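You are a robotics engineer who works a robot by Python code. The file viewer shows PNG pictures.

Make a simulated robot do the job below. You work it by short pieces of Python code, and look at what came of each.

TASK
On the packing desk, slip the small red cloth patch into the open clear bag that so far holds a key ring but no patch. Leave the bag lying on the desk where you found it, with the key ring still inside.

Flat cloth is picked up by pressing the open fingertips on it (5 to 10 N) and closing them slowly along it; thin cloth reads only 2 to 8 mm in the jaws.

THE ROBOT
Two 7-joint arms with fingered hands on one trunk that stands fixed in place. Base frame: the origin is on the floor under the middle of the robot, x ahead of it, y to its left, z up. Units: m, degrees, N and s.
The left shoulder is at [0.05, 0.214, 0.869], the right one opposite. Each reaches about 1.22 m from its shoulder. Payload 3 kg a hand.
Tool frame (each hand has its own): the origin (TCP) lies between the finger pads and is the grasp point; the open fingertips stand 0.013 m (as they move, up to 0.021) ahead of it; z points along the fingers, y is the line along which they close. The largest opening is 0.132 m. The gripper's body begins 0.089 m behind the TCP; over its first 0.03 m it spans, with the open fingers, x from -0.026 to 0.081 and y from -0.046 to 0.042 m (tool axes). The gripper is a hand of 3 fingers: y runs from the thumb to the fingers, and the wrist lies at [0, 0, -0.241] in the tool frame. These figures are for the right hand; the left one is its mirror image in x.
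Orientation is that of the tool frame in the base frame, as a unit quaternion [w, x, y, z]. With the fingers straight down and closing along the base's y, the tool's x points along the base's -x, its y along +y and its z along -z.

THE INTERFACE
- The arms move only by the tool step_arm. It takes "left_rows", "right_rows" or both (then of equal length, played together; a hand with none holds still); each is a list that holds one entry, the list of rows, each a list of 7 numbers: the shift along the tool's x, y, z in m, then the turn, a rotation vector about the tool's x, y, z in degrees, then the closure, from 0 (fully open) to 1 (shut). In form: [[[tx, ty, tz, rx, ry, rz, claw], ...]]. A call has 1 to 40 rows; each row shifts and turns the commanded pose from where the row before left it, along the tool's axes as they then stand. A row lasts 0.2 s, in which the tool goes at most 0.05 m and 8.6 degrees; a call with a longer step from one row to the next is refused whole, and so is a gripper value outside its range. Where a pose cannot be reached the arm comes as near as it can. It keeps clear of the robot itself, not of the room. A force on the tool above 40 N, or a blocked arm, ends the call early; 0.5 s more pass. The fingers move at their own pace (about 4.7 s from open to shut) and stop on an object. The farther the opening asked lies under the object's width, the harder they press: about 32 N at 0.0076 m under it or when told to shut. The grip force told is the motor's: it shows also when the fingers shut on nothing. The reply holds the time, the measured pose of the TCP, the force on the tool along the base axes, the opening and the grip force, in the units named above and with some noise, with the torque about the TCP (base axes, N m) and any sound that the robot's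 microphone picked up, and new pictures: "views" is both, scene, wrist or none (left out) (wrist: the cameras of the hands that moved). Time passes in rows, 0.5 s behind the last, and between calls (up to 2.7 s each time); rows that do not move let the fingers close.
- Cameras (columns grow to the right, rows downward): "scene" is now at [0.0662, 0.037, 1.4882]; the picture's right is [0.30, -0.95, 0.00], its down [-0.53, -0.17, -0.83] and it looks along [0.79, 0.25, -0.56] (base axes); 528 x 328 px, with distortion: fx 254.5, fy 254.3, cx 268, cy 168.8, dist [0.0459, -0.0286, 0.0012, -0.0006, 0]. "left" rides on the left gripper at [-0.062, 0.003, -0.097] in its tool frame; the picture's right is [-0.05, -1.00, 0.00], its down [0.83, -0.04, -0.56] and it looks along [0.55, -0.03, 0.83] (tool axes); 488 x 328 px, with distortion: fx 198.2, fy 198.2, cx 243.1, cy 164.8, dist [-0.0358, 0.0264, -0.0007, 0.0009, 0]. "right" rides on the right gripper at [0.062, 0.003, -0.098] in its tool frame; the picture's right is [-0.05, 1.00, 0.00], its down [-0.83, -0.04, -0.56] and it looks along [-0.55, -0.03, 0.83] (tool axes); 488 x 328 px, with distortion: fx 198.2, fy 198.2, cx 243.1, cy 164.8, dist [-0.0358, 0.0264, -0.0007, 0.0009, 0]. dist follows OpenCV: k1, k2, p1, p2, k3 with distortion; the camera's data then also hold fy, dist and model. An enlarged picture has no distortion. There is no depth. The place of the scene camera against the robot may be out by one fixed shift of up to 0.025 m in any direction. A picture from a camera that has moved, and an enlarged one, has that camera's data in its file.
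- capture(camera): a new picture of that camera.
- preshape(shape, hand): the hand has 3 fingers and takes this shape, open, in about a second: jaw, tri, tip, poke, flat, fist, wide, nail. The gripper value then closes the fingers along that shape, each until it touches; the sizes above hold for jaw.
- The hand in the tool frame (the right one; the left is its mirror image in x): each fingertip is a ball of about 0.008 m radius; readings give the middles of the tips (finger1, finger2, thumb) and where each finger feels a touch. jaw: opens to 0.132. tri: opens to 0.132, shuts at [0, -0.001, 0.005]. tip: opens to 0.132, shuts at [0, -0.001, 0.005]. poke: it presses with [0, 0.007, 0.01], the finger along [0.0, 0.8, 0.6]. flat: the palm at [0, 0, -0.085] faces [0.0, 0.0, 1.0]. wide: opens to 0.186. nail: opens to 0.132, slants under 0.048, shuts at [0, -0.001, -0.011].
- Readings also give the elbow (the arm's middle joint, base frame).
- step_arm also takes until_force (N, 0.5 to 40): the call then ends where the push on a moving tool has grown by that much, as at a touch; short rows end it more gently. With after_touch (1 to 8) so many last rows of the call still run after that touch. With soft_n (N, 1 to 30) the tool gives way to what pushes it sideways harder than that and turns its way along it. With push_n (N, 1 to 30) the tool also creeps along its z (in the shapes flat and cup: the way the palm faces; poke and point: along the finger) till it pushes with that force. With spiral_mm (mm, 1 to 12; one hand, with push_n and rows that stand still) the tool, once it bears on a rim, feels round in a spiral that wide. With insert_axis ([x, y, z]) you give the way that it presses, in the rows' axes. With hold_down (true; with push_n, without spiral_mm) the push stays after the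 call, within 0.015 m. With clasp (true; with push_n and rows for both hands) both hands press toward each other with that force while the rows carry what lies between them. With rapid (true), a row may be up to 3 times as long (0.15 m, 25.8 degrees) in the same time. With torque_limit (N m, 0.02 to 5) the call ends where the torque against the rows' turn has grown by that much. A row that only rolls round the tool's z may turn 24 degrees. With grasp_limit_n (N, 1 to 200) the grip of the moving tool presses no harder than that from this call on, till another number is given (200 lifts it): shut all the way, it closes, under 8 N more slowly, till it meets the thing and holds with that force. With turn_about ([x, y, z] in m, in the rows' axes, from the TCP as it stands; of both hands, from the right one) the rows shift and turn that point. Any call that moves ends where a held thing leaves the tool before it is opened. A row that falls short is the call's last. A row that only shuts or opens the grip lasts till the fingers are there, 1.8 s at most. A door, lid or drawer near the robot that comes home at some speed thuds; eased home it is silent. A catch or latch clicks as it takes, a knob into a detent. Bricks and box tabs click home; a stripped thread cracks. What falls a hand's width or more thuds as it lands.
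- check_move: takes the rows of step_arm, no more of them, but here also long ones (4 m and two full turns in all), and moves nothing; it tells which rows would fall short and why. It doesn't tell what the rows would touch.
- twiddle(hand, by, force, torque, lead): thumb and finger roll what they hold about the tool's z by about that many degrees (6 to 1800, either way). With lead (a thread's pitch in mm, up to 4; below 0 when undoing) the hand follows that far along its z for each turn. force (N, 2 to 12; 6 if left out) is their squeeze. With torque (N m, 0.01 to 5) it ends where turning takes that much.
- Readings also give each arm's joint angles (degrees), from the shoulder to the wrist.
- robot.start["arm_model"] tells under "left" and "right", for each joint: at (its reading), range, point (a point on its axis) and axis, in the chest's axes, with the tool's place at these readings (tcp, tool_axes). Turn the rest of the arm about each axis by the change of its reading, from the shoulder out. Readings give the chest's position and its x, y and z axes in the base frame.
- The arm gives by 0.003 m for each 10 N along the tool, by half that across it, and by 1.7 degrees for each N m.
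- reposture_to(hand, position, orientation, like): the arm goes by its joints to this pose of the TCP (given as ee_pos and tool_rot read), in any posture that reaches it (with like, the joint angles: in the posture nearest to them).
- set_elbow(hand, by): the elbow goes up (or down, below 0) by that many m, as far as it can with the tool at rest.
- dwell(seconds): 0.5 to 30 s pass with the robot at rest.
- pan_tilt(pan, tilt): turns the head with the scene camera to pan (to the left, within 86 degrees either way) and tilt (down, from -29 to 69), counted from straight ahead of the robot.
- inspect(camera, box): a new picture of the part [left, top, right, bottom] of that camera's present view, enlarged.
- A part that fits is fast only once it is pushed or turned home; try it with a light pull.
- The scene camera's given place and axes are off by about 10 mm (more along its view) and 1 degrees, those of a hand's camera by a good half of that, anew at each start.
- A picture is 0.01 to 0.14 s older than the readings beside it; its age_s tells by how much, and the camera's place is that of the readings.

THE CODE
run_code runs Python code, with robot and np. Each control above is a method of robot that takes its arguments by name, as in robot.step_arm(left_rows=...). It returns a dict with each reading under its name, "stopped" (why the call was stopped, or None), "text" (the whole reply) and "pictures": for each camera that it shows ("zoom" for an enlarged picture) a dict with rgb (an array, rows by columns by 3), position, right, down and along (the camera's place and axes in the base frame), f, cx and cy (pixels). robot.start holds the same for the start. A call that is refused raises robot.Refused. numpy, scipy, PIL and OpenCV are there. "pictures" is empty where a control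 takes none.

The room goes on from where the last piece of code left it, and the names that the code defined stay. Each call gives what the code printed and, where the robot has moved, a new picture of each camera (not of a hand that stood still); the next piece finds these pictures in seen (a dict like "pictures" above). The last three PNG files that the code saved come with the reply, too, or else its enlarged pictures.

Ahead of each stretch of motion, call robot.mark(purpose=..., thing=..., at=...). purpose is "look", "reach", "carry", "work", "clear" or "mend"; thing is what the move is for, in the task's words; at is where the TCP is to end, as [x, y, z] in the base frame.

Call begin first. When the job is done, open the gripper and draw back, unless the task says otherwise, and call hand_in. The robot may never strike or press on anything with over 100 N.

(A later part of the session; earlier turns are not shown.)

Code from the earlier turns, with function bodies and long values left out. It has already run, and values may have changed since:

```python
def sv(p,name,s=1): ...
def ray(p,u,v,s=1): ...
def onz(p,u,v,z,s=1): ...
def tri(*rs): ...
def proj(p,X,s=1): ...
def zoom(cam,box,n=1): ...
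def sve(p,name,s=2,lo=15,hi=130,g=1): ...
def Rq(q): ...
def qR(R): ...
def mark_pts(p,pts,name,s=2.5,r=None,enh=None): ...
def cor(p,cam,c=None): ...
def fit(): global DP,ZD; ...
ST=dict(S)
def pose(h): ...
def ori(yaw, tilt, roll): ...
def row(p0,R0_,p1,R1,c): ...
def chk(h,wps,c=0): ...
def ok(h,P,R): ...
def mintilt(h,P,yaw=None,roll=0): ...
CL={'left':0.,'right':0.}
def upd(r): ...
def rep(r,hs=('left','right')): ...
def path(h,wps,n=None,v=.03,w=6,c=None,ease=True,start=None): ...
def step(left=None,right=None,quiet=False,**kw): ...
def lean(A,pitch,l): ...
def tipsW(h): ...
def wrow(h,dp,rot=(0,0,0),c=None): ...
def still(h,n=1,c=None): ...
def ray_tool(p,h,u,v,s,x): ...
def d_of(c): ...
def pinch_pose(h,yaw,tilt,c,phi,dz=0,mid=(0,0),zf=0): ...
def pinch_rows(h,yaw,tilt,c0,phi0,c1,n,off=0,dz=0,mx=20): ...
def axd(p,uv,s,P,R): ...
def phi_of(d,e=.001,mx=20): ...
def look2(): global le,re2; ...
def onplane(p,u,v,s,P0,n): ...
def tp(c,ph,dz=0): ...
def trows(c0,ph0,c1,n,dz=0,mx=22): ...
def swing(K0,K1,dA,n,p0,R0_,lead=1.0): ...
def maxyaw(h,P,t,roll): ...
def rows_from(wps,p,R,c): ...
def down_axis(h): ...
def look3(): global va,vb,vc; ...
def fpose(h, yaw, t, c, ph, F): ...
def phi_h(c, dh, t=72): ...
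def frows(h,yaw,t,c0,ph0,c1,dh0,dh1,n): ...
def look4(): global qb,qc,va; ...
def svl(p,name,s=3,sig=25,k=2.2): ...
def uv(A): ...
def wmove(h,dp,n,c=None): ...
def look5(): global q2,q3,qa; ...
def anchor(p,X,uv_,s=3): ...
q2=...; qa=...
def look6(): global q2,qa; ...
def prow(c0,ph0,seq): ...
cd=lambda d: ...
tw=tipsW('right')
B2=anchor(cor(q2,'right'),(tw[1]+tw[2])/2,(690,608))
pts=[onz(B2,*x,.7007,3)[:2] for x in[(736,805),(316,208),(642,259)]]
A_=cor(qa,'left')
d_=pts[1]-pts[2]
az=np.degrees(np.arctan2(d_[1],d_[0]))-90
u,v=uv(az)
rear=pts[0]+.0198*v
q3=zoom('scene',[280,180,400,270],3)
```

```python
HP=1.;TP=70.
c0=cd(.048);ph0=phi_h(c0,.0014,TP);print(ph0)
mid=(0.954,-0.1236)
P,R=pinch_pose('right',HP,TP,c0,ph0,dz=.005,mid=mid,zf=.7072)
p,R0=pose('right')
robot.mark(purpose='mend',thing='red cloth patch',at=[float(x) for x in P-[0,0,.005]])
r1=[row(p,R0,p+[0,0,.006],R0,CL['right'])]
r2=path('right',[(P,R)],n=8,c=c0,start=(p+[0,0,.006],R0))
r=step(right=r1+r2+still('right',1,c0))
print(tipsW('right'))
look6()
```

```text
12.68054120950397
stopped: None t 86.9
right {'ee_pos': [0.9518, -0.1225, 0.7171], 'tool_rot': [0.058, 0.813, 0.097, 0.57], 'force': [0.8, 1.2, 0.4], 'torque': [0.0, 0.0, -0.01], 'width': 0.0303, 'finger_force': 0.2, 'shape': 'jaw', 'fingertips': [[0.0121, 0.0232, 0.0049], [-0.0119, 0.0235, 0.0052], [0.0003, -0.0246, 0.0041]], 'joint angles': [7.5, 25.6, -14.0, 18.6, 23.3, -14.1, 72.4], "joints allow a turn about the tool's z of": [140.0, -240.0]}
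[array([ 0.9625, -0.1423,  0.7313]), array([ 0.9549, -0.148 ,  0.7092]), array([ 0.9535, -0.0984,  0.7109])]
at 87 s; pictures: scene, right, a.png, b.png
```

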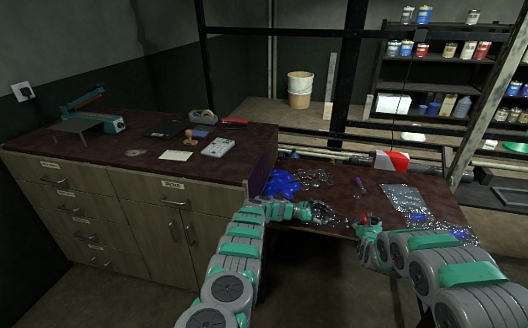

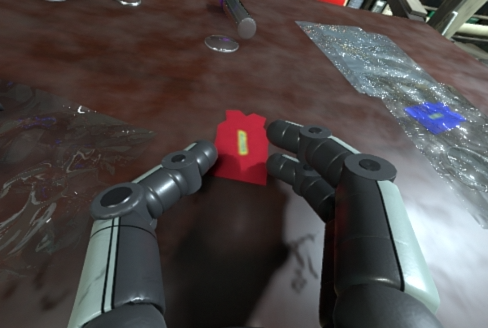

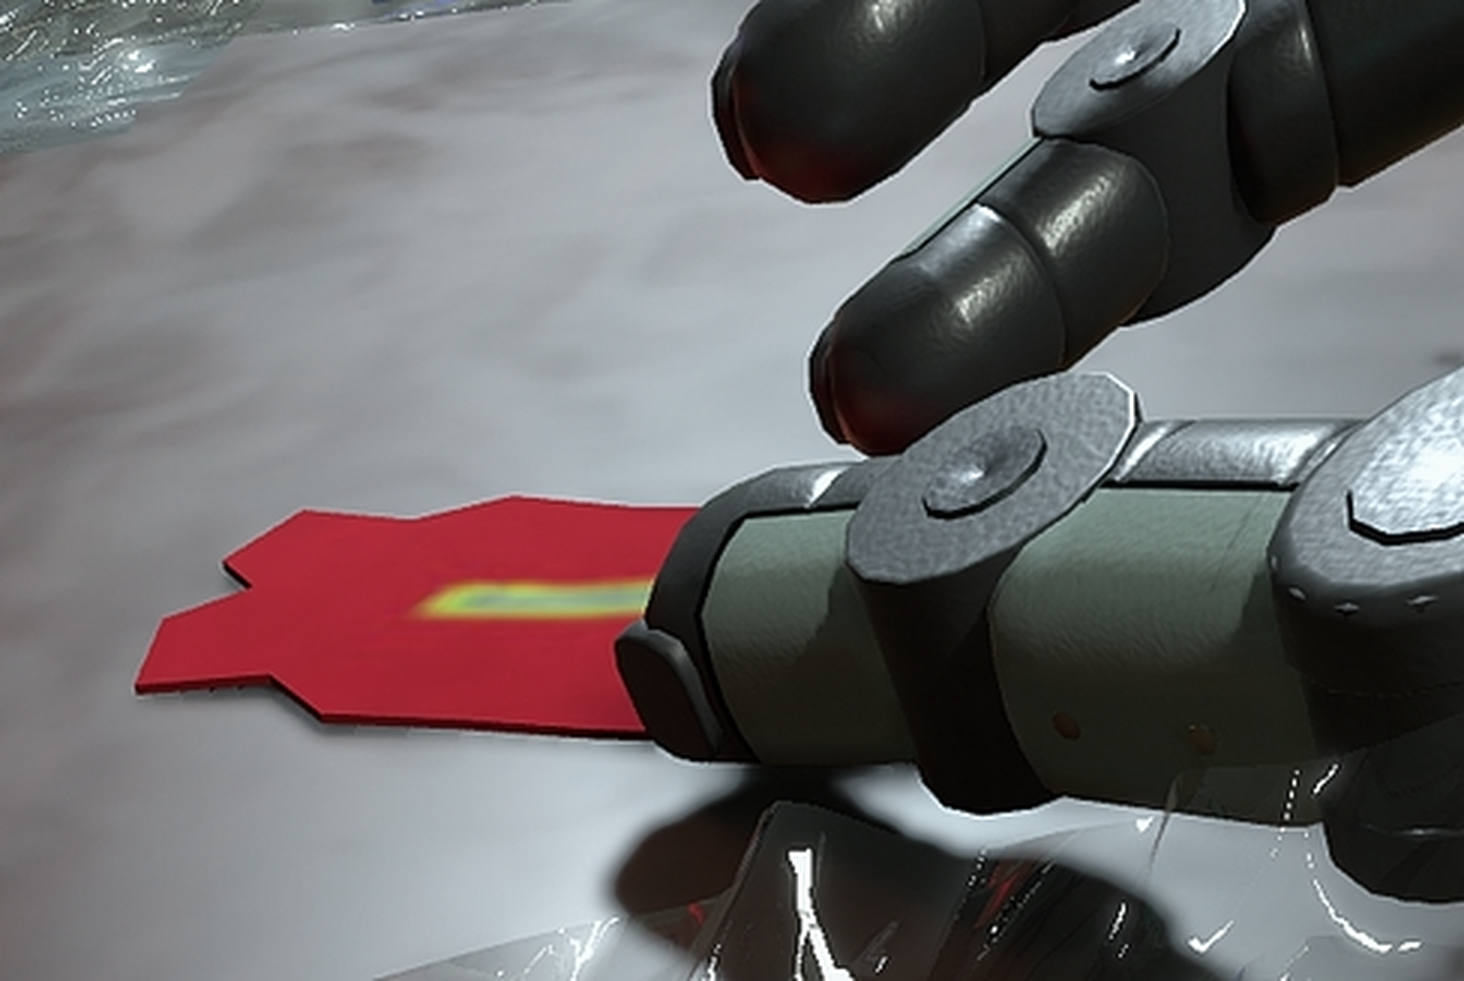

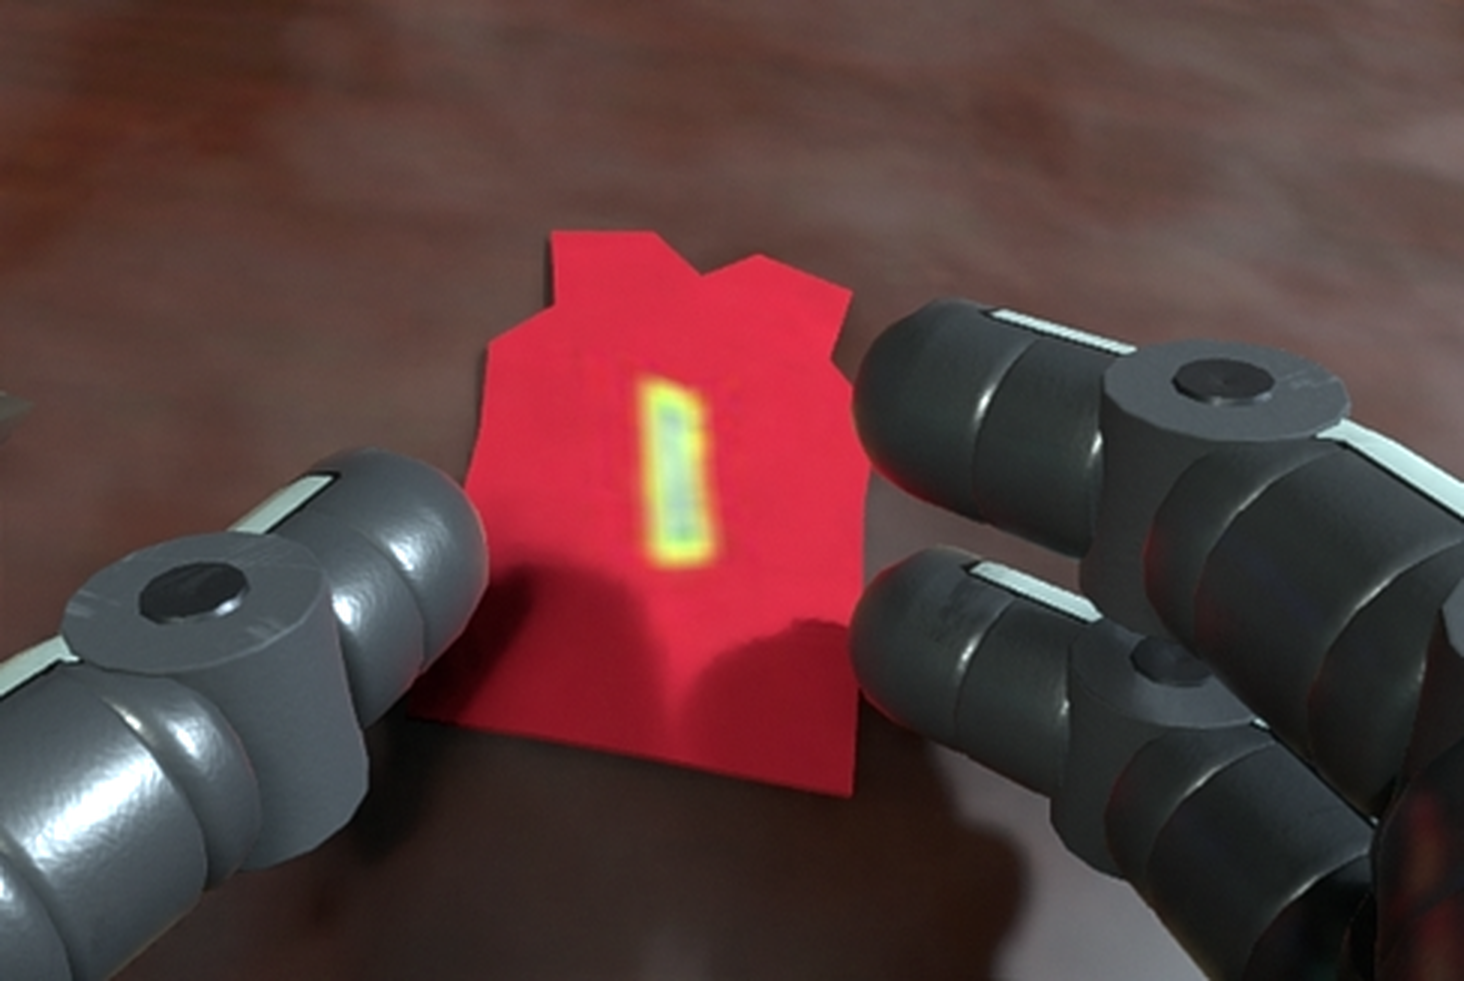

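```python
p,R=pose('right');T=tipsW('right')
A=cor(qa,'left');B=cor(q2,'right')
for t in T:print(proj(A,t,3),proj(B,t,3))
A2=anchor(A,T[0],(815,103));B2=anchor(B,T[0],(958,403))
for t in T:print(proj(A2,t,3),proj(B2,t,3))
def tri2(a,ua,b,ub,s=3):
    o1,d1=ray(a,*ua,s);o2,d2=ray(b,*ub,s)
    t=np.linalg.lstsq(np.c_[d1,-d2],o2-o1,rcond=None)[0];X1=o1+d1*t[0];X2=o2+d2*t[1]
    return (X1+X2)/2,np.linalg.norm(X1-X2),t
for nm,ua,ub,wa in [('thumb knuckle',(975,482),(194,598),0),('finger2 knuckle',(1138,55),(1172,665),0)]:
    X,e,t=tri2(A2,ua,B2,ub);print(nm,R.T@(X-p),e,t)
def ang(pic,u1,u2):
    return np.arccos(ray(pic,*u1,3)[1]@ray(pic,*u2,3)[1])
print('ang knuckle',ang(B2,(66,610),(325,590)),'ang thumb',ang(B2,(300,470),(440,650)),'dist',np.linalg.norm(T[2]-B2['position']),'ang f',ang(B2,(965,298),(935,508)),np.linalg.norm(T[0]-B2['position']))
```

```text
[857.5319  87.1359] [976.5153 404.6276]
[945.8902 379.9076] [960.3641 650.4227]
[790.9999 636.0223] [396.2078 561.7006]
[814.9245 103.1426] [958.0964 402.8407]
[906.293  392.8884] [943.9172 648.3863]
[746.5675 649.2174] [379.9028 559.7174]
thumb knuckle [ 0.0105 -0.0324 -0.0167] 0.00020678483789255146 [0.1912 0.1073]
finger2 knuckle [-0.0009  0.0368 -0.0137] 0.00018948892643363375 [0.2568 0.1155]
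ang knuckle 0.15784935658155608 ang thumb 0.1476152140868868 dist 0.12744292645830319 ang f 0.13631084671815458 0.12131224038729067
at 87 s; pictures: none, as the robot has not moved
```

```python
robot.mark(purpose='reach',thing='red cloth patch',at=[0.951,-0.1222,0.7145])
r=step(right=wmove('right',[-.001,.0003,-.0035],2)+wmove('right',[0,0,-.002],2)+still('right',2))
print(tipsW('right'),r.get('right_touch'))
look6()
```

```text
stopped: None t 88.3
right {'ee_pos': [0.952, -0.1214, 0.7139], 'tool_rot': [0.058, 0.812, 0.096, 0.572], 'force': [-1.0, -0.1, 3.7], 'mean force': [-0.52, 0.12, 4.05], 'torque': [0.02, -0.05, 0.01], 'width': 0.0312, 'finger_force': 0.0, 'shape': 'jaw', 'fingertips': [[0.0121, 0.0232, 0.0049], [-0.0119, 0.0235, 0.0052], [0.0003, -0.0246, 0.0041]], 'touch': [None, [-0.0169, 0.0226, 0.0128], [-0.0053, -0.0265, 0.014]], 'joint angles': [7.5, 25.8, -14.0, 18.5, 23.2, -14.3, 72.4], "joints allow a turn about the tool's z of": [140.0, -240.0]}
[array([ 0.9626, -0.1412,  0.7281]), array([ 0.9551, -0.1469,  0.706 ]), array([ 0.9538, -0.0973,  0.7078])] [None, [-0.0169, 0.0226, 0.0128], [-0.0053, -0.0265, 0.014]]
at 88 s; pictures: scene, right, a.png, b.png
```

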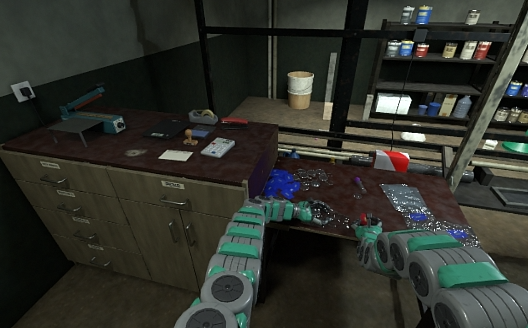

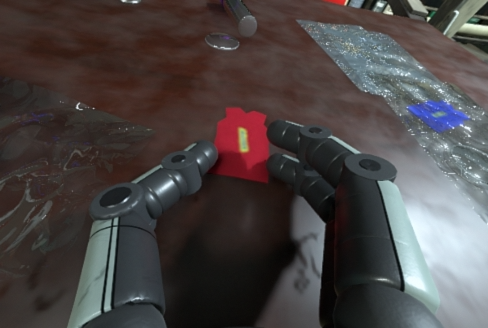

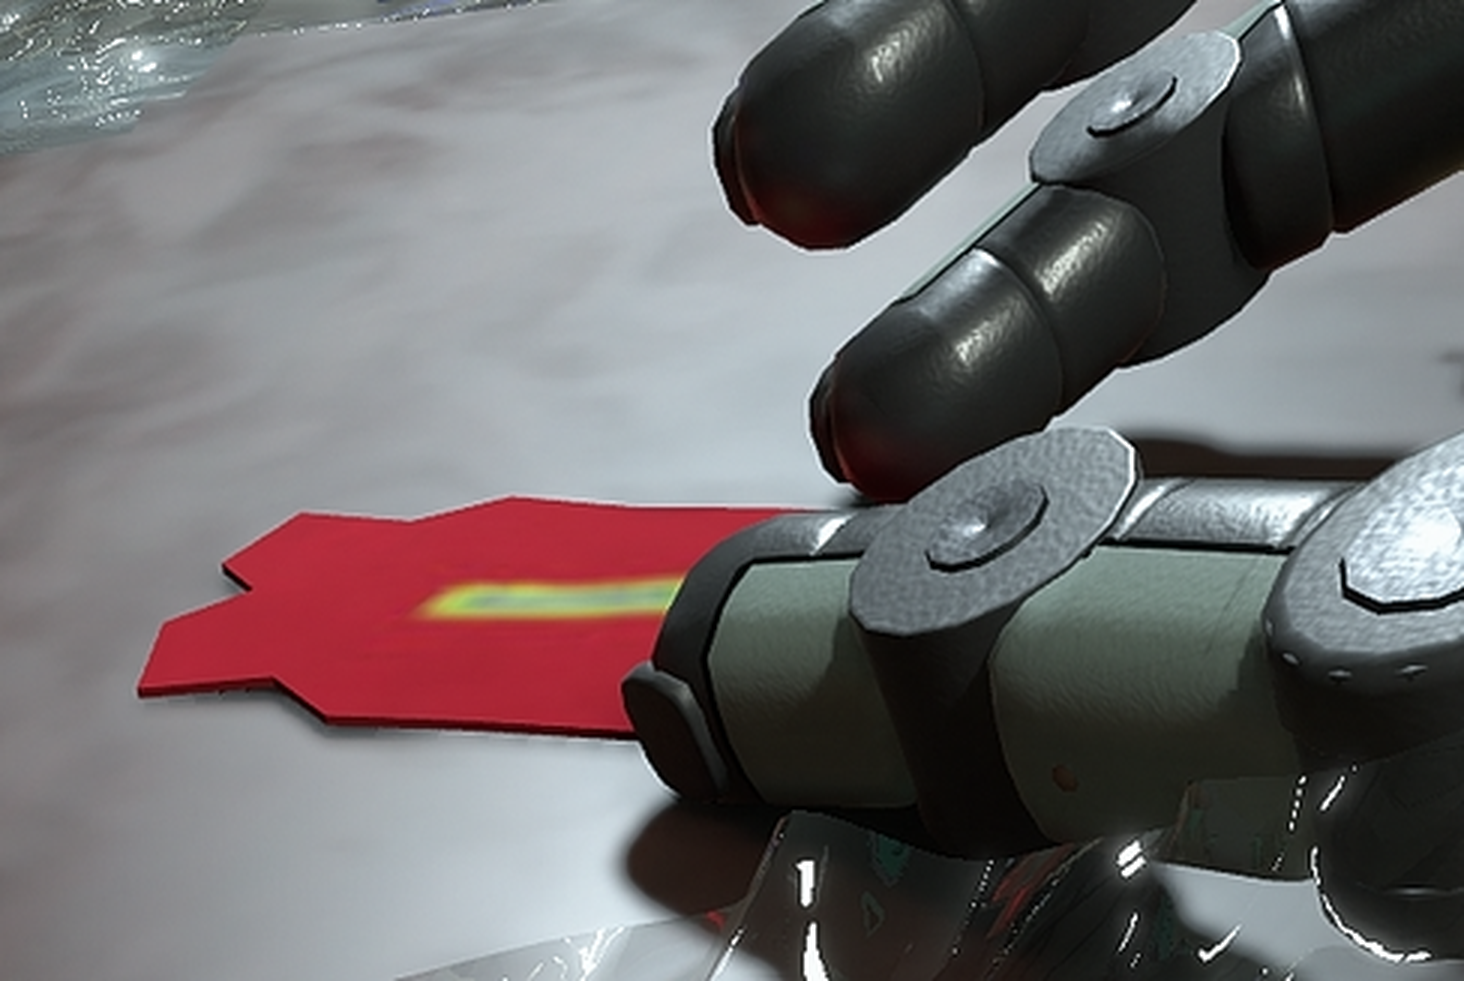

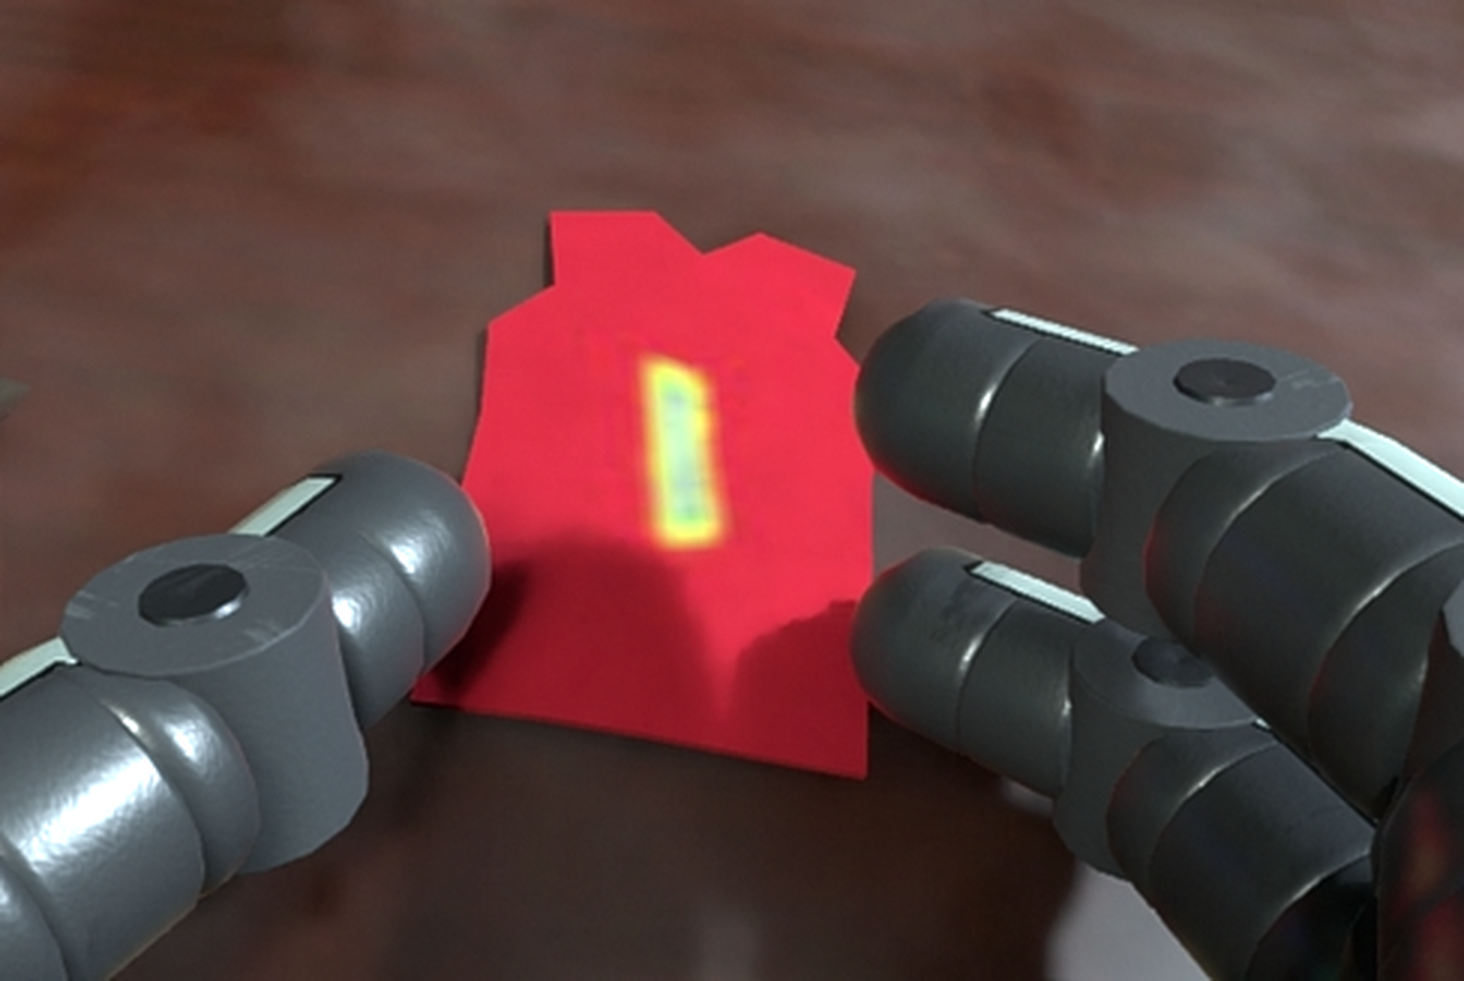

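```python
p,R=pose('right')
B=cor(seen['right'],'right');o,d=ray(B,116,199);ot=R.T@(o-p);dt=R.T@d;K2=ot+dt*(.012-ot[0])/dt[0];print('base knuckle',K2)
ds=[.0424,.0368,.0312,.0256,.020,.015]
ts=[70,69.5,68.5,66.5,63.5,60.5]
dzs=[-.0006,-.0008,-.0006,-.0004,0,.0004]
pp,RR=pinch_pose('right',HP,70,c0,ph0);rows=[]
for dd,t,dz in zip(ds,ts,dzs):
    de=max(.015,dd-.0015);ph=min(30,phi_h(cd(de),.0014,t))
    p1,R1=pinch_pose('right',HP,t,cd(de),ph,dz)
    rows.append(row(pp,RR,p1,R1,min(1,cd(dd))));pp,RR=p1,R1
    u=R1[2];k=np.array([-.012,K2[1]+(.048-de)/2*.5,K2[2]]);th=np.array([0,-de/2,.004])
    print(round(dd,4),round(ph,1),np.round(rows[-1],4),round(np.linalg.norm(rows[-1][3:6]),1),'knuckle',round((k-th)@u-.0105*np.hypot(u[1],u[2]),4))
PR=rows
```

```text
base knuckle [ 0.012  -0.0528 -0.0447]
0.0424 14.8 [-0.0005 -0.0003  0.0002  0.      0.     -2.0973  0.8076] 2.1 knuckle -0.0059
0.0368 17.0 [-0.0001 -0.0003  0.0001  0.1368 -0.481  -2.1922  0.85  ] 2.2 knuckle -0.0071
0.0312 19.9 [ 0.0003 -0.0002  0.      0.3161 -0.9488 -2.9153  0.8924] 3.1 knuckle -0.0083
0.0256 23.9 [ 0.0004 -0.0003  0.0001  0.7462 -1.856  -4.0303  0.9348] 4.5 knuckle -0.0093
0.02 29.8 [ 0.0006 -0.0004  0.0001  1.3553 -2.6779 -5.8564  0.9773] 6.6 knuckle -0.0103
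0.015 30 [ 0.0011  0.0006 -0.0002  1.4949 -2.601  -0.2259  1.    ] 3.0 knuckle -0.0081
at 88 s; pictures: none, as the robot has not moved
```

```python
ts=[70,69.5,68,65.5,62,60]
pp,RR=pinch_pose('right',HP,70,c0,ph0);rows=[]
for dd,t,dz in zip(ds,ts,dzs):
    de=max(.015,dd-.0015);ph=min(31,phi_h(cd(de),.0014,t))
    p1,R1=pinch_pose('right',HP,t,cd(de),ph,dz)
    rows.append(row(pp,RR,p1,R1,min(1,cd(dd))));pp,RR=p1,R1
robot.mark(purpose='reach',thing='red cloth patch',at=[0.952,-0.1225,0.714])
r=step(right=rows+still('right',2,1.),grasp_limit_n=10)
print(tipsW('right'),r.get('right_touch'))
look6()
```

```text
stopped: None t 90.4
right {'ee_pos': [0.9508, -0.1194, 0.7154], 'tool_rot': [0.126, 0.831, 0.241, 0.485], 'force': [0.1, -0.4, 2.6], 'mean force': [-0.15, -0.54, 3.17], 'torque': [-0.06, -0.06, -0.02], 'width': 0.0062, 'finger_force': 9.7, 'shape': 'jaw', 'fingertips': [[0.0117, 0.0058, 0.0029], [-0.012, 0.0093, 0.0041], [0.0002, -0.0053, 0.0011]], 'touch': [None, [-0.016, 0.0085, 0.0127], None], 'joint angles': [4.3, 24.7, -10.9, 17.8, 23.3, -8.8, 51.0], "joints allow a turn about the tool's z of": [190.0, -220.0]}
[array([ 0.9598, -0.1182,  0.7253]), array([ 0.952 , -0.1335,  0.7085]), array([ 0.9504, -0.1148,  0.7127])] [None, [-0.016, 0.0085, 0.0127], None]
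at 91 s; pictures: scene, right, a.png, b.png
```

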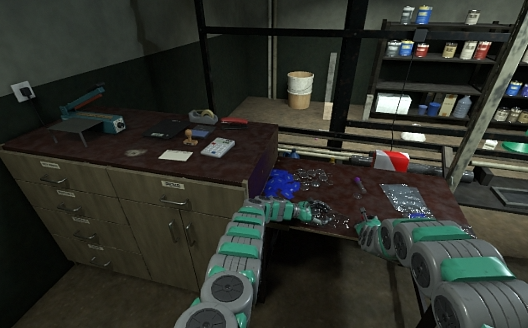

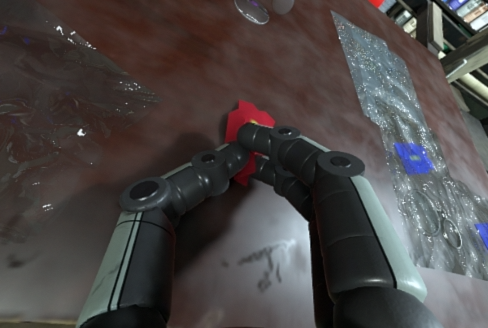

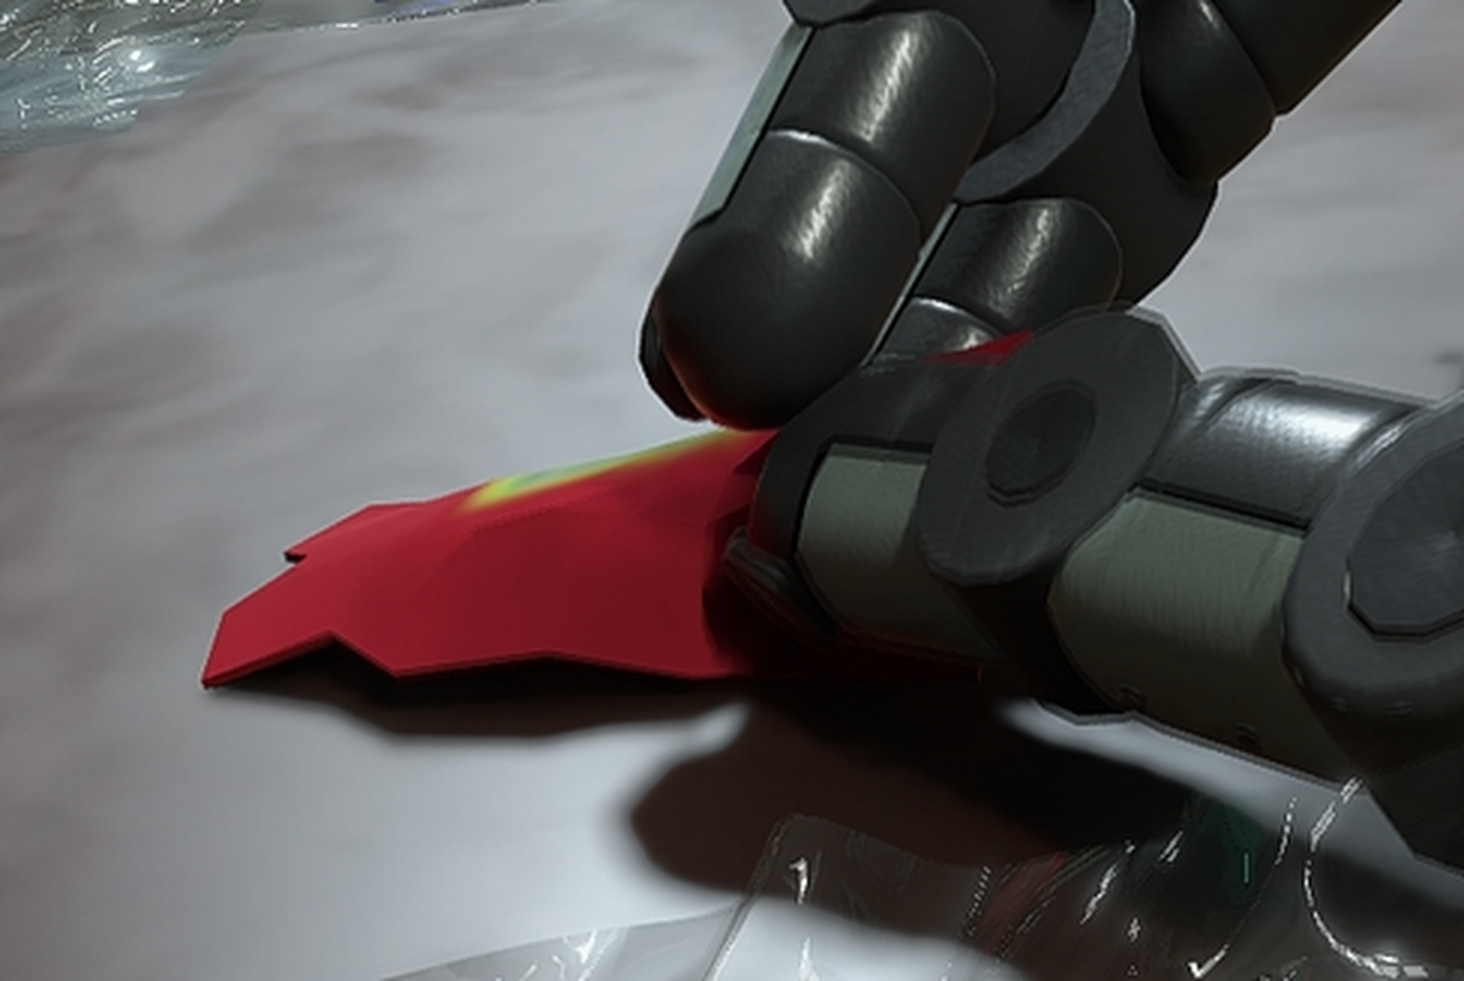

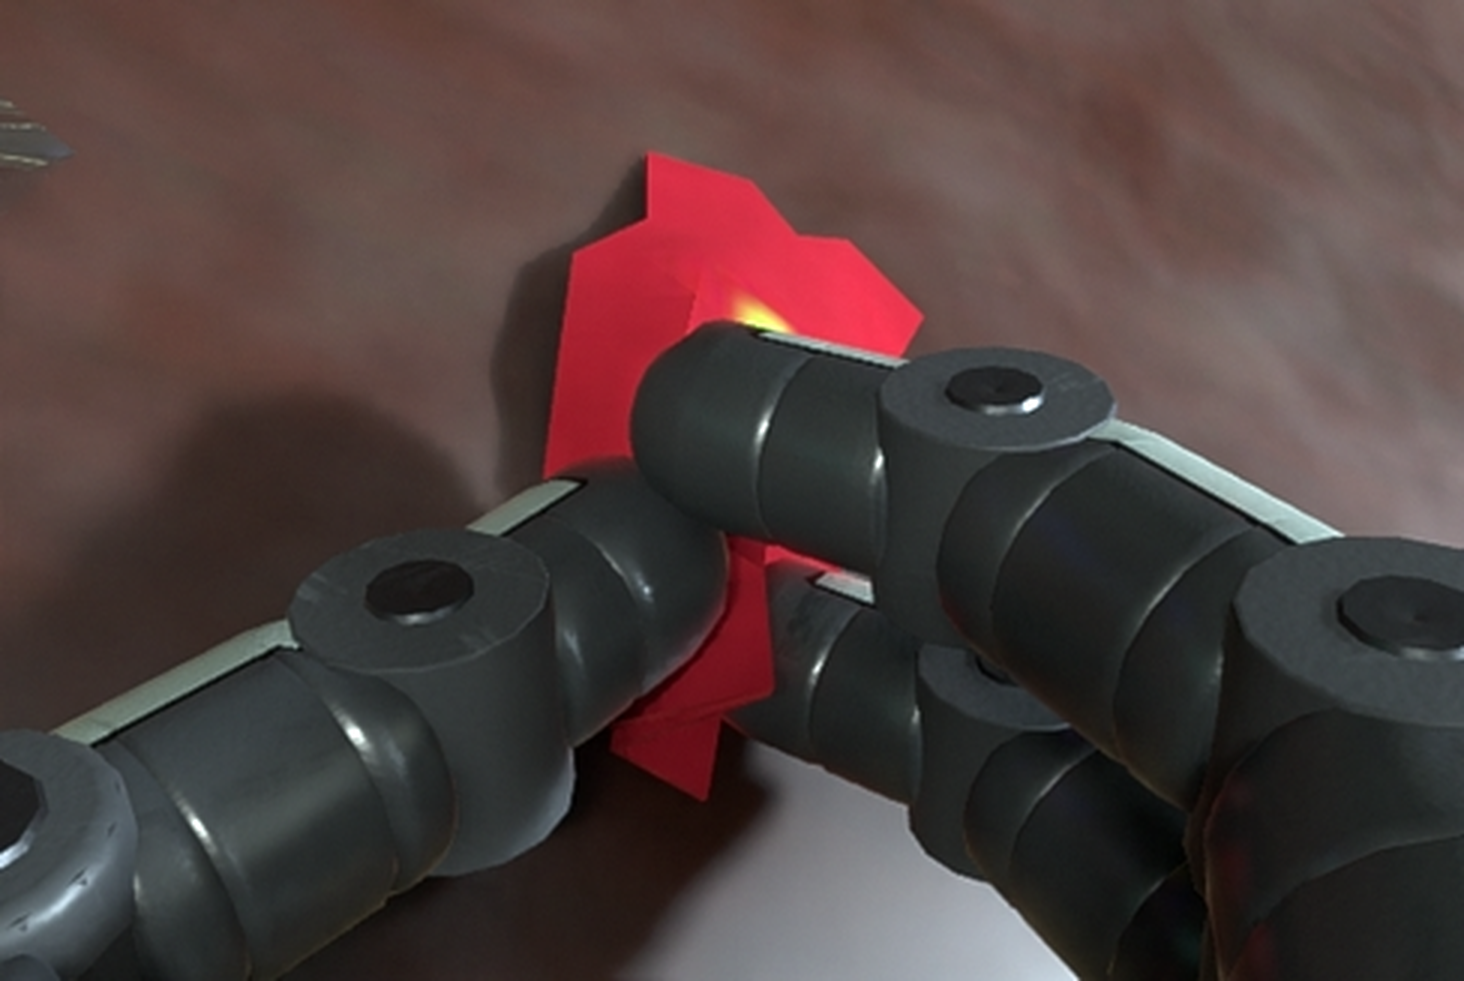

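```python
robot.mark(purpose='carry',thing='red cloth patch',at=[0.893,-0.068,0.73])
r=step(right=wmove('right',[0,0,.004],1)+wmove('right',[-.003,-.001,.02],3))
print(tipsW('right'),r.get('right_touch'))
look6()
```

```text
stopped: None t 91.9
right {'ee_pos': [0.9475, -0.1216, 0.7384], 'tool_rot': [0.126, 0.832, 0.239, 0.485], 'force': [-0.2, 0.6, -0.2], 'torque': [-0.03, 0.01, 0.03], 'width': 0.0001, 'finger_force': 4.9, 'shape': 'jaw', 'fingertips': [[0.0117, 0.0049, 0.004], [-0.0118, 0.0071, 0.0046], [-0.0003, -0.006, 0.0032]], 'joint angles': [4.7, 23.6, -11.4, 18.4, 22.7, -8.5, 53.0], "joints allow a turn about the tool's z of": [180.0, -220.0]}
[array([ 0.9572, -0.1196,  0.7473]), array([ 0.9485, -0.1337,  0.7304]), array([ 0.9485, -0.1166,  0.7339])] None
at 92 s; pictures: scene, right, a.png, b.png
```

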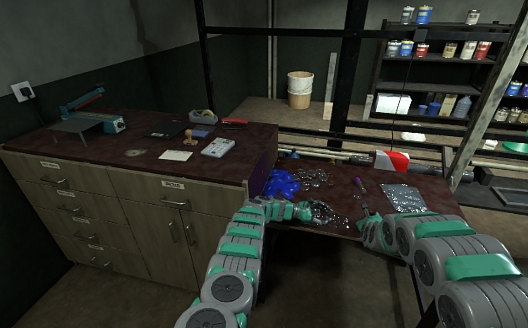

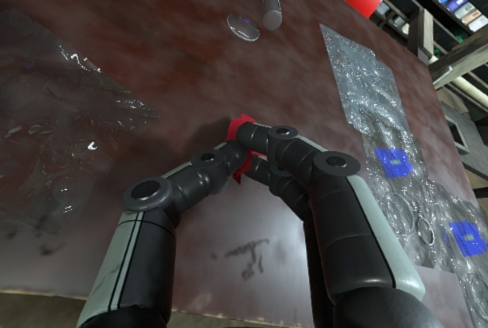

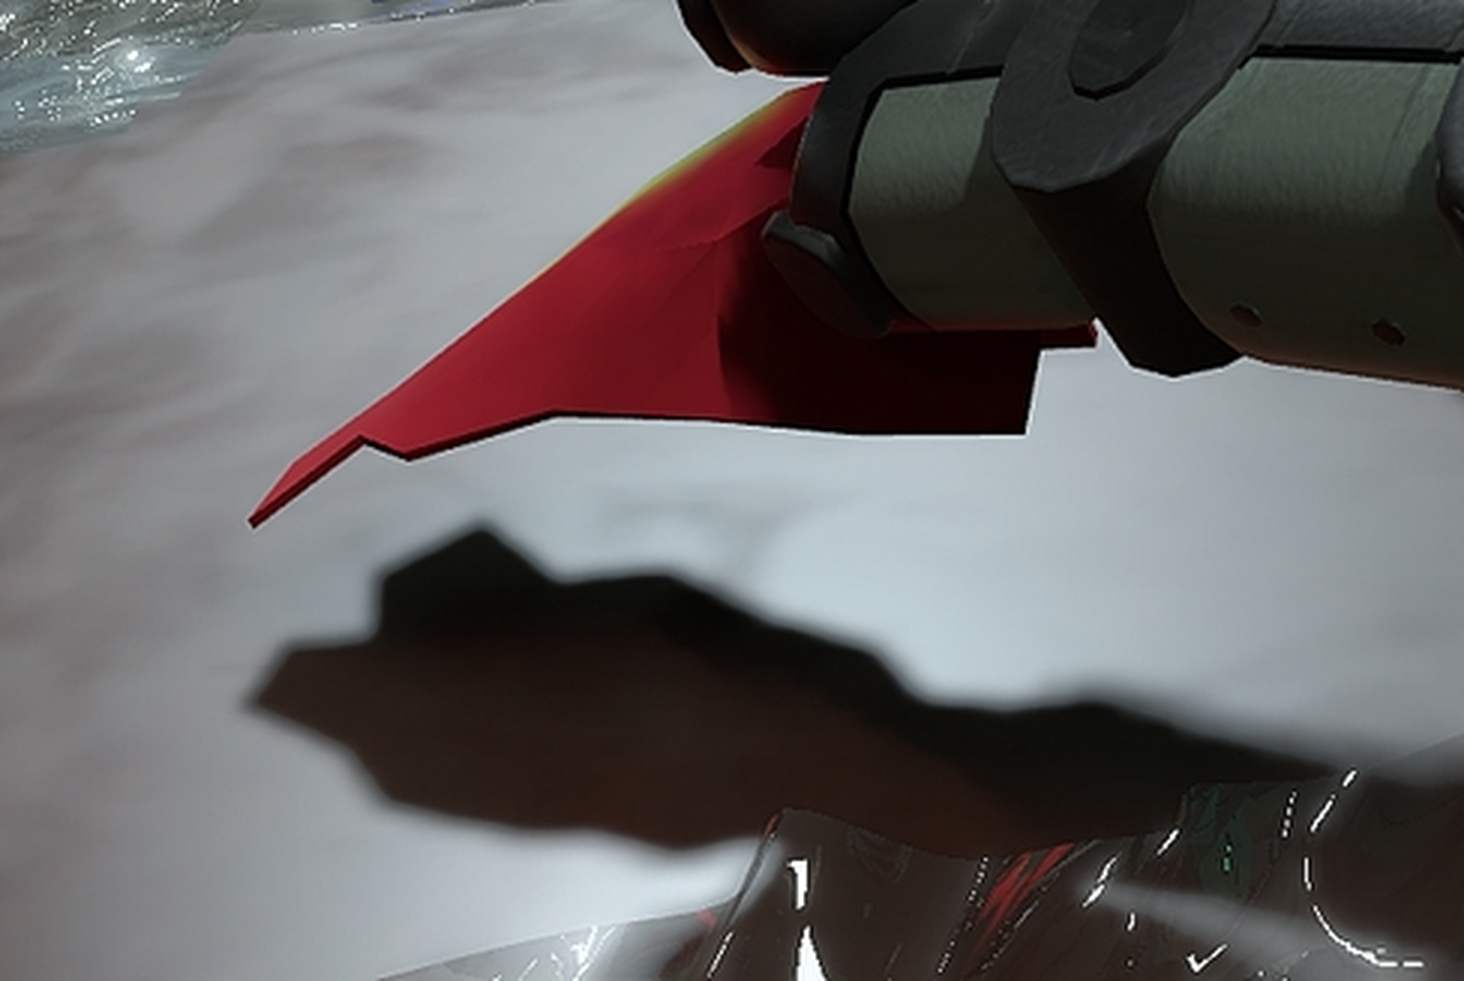

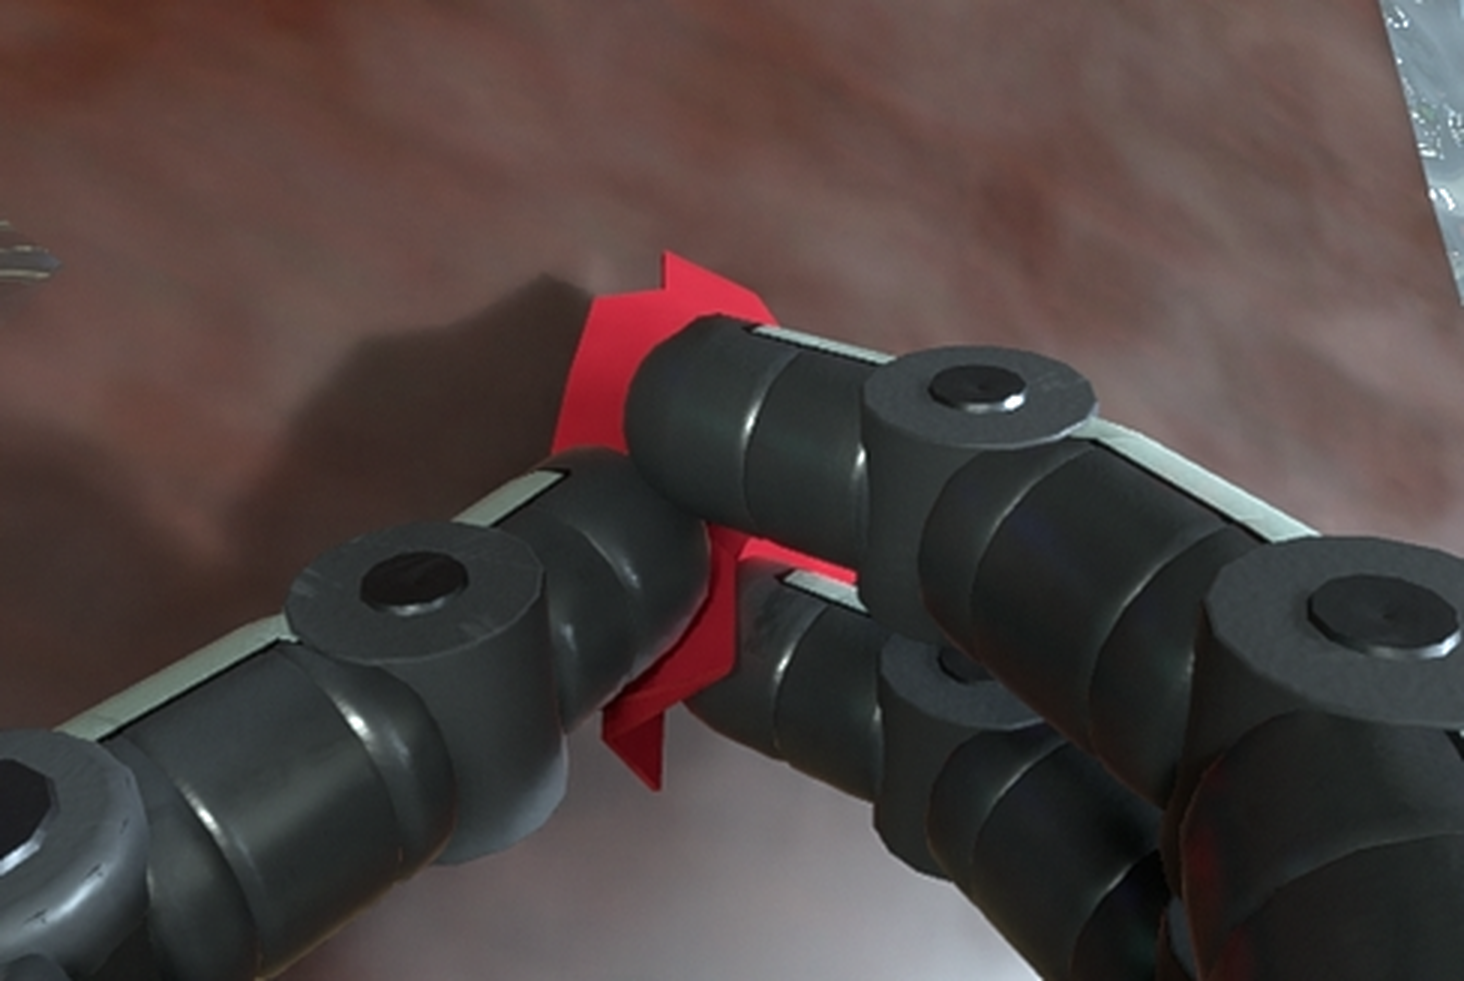

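```python
p,R=pose('right');T=tipsW('right')
A=cor(qa,'left');B=cor(q2,'right')
offA=A2['position']-cor(qa,'left')['position'];print(offA)
A['position']=A2['position'].copy()
B=anchor(B,T[0],(731,420))
for t in T:print(proj(A,t,3),proj(B,t,3))
PT={}
for nm,ua,ub in [('FL',(251,521),(666,251)),('notchL',(361,438),(666,289)),('shL',(408,455),(594,297)),('rearL',(1026,432),(603,738)),('rearR',(1096,343),(659,790))]:
    X,e,t=tri2(A,ua,B,ub);PT[nm]=R.T@(X-p);print(nm,X,PT[nm],round(e,4))
qa=zoom('left',[240,0,440,133],3);svl(qa,'a.png',3,25,1.6)
q3=zoom('scene',[320,200,390,245],3);sve(q3,'c.png',2.5,0,160)
for hd in (60,65,70,75,80):
    print(hd,[ (t,ok('right',np.array([.895,-.075,.735]),ori(hd,t,180-31))) for t in (65,70,75,80,85)])
```

```text
[-0.0029 -0.0007  0.0006]
[815.6417 -74.9212] [731.0757 419.9728]
[972.6041 145.687 ] [762.8767 660.1214]
[915.833  175.9551] [602.5677 562.3203]
FL [ 1.0018 -0.1171  0.7117] [ 0.005  -0.0007  0.0604] 0.0002
notchL [ 0.9913 -0.1173  0.7179] [ 0.0052 -0.0007  0.0483] 0.0004
shL [ 0.9845 -0.1103  0.7194] [ 0.0071 -0.0079  0.0417] 0.0006
rearL [ 0.9417 -0.1262  0.7148] [-0.0224 -0.0081  0.0066] 0.0019
rearR [ 0.9381 -0.1317  0.7184] [-0.0241 -0.0028  0.0015] 0.0009
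60 [(65, True), (70, True), (75, True), (80, True), (85, True)]
65 [(65, True), (70, True), (75, True), (80, True), (85, True)]
70 [(65, True), (70, True), (75, True), (80, True), (85, True)]
75 [(65, True), (70, True), (75, True), (80, True), (85, False)]
80 [(65, False), (70, False), (75, False), (80, False), (85, False)]
at 92 s; pictures: scene, a.png, c.png
```

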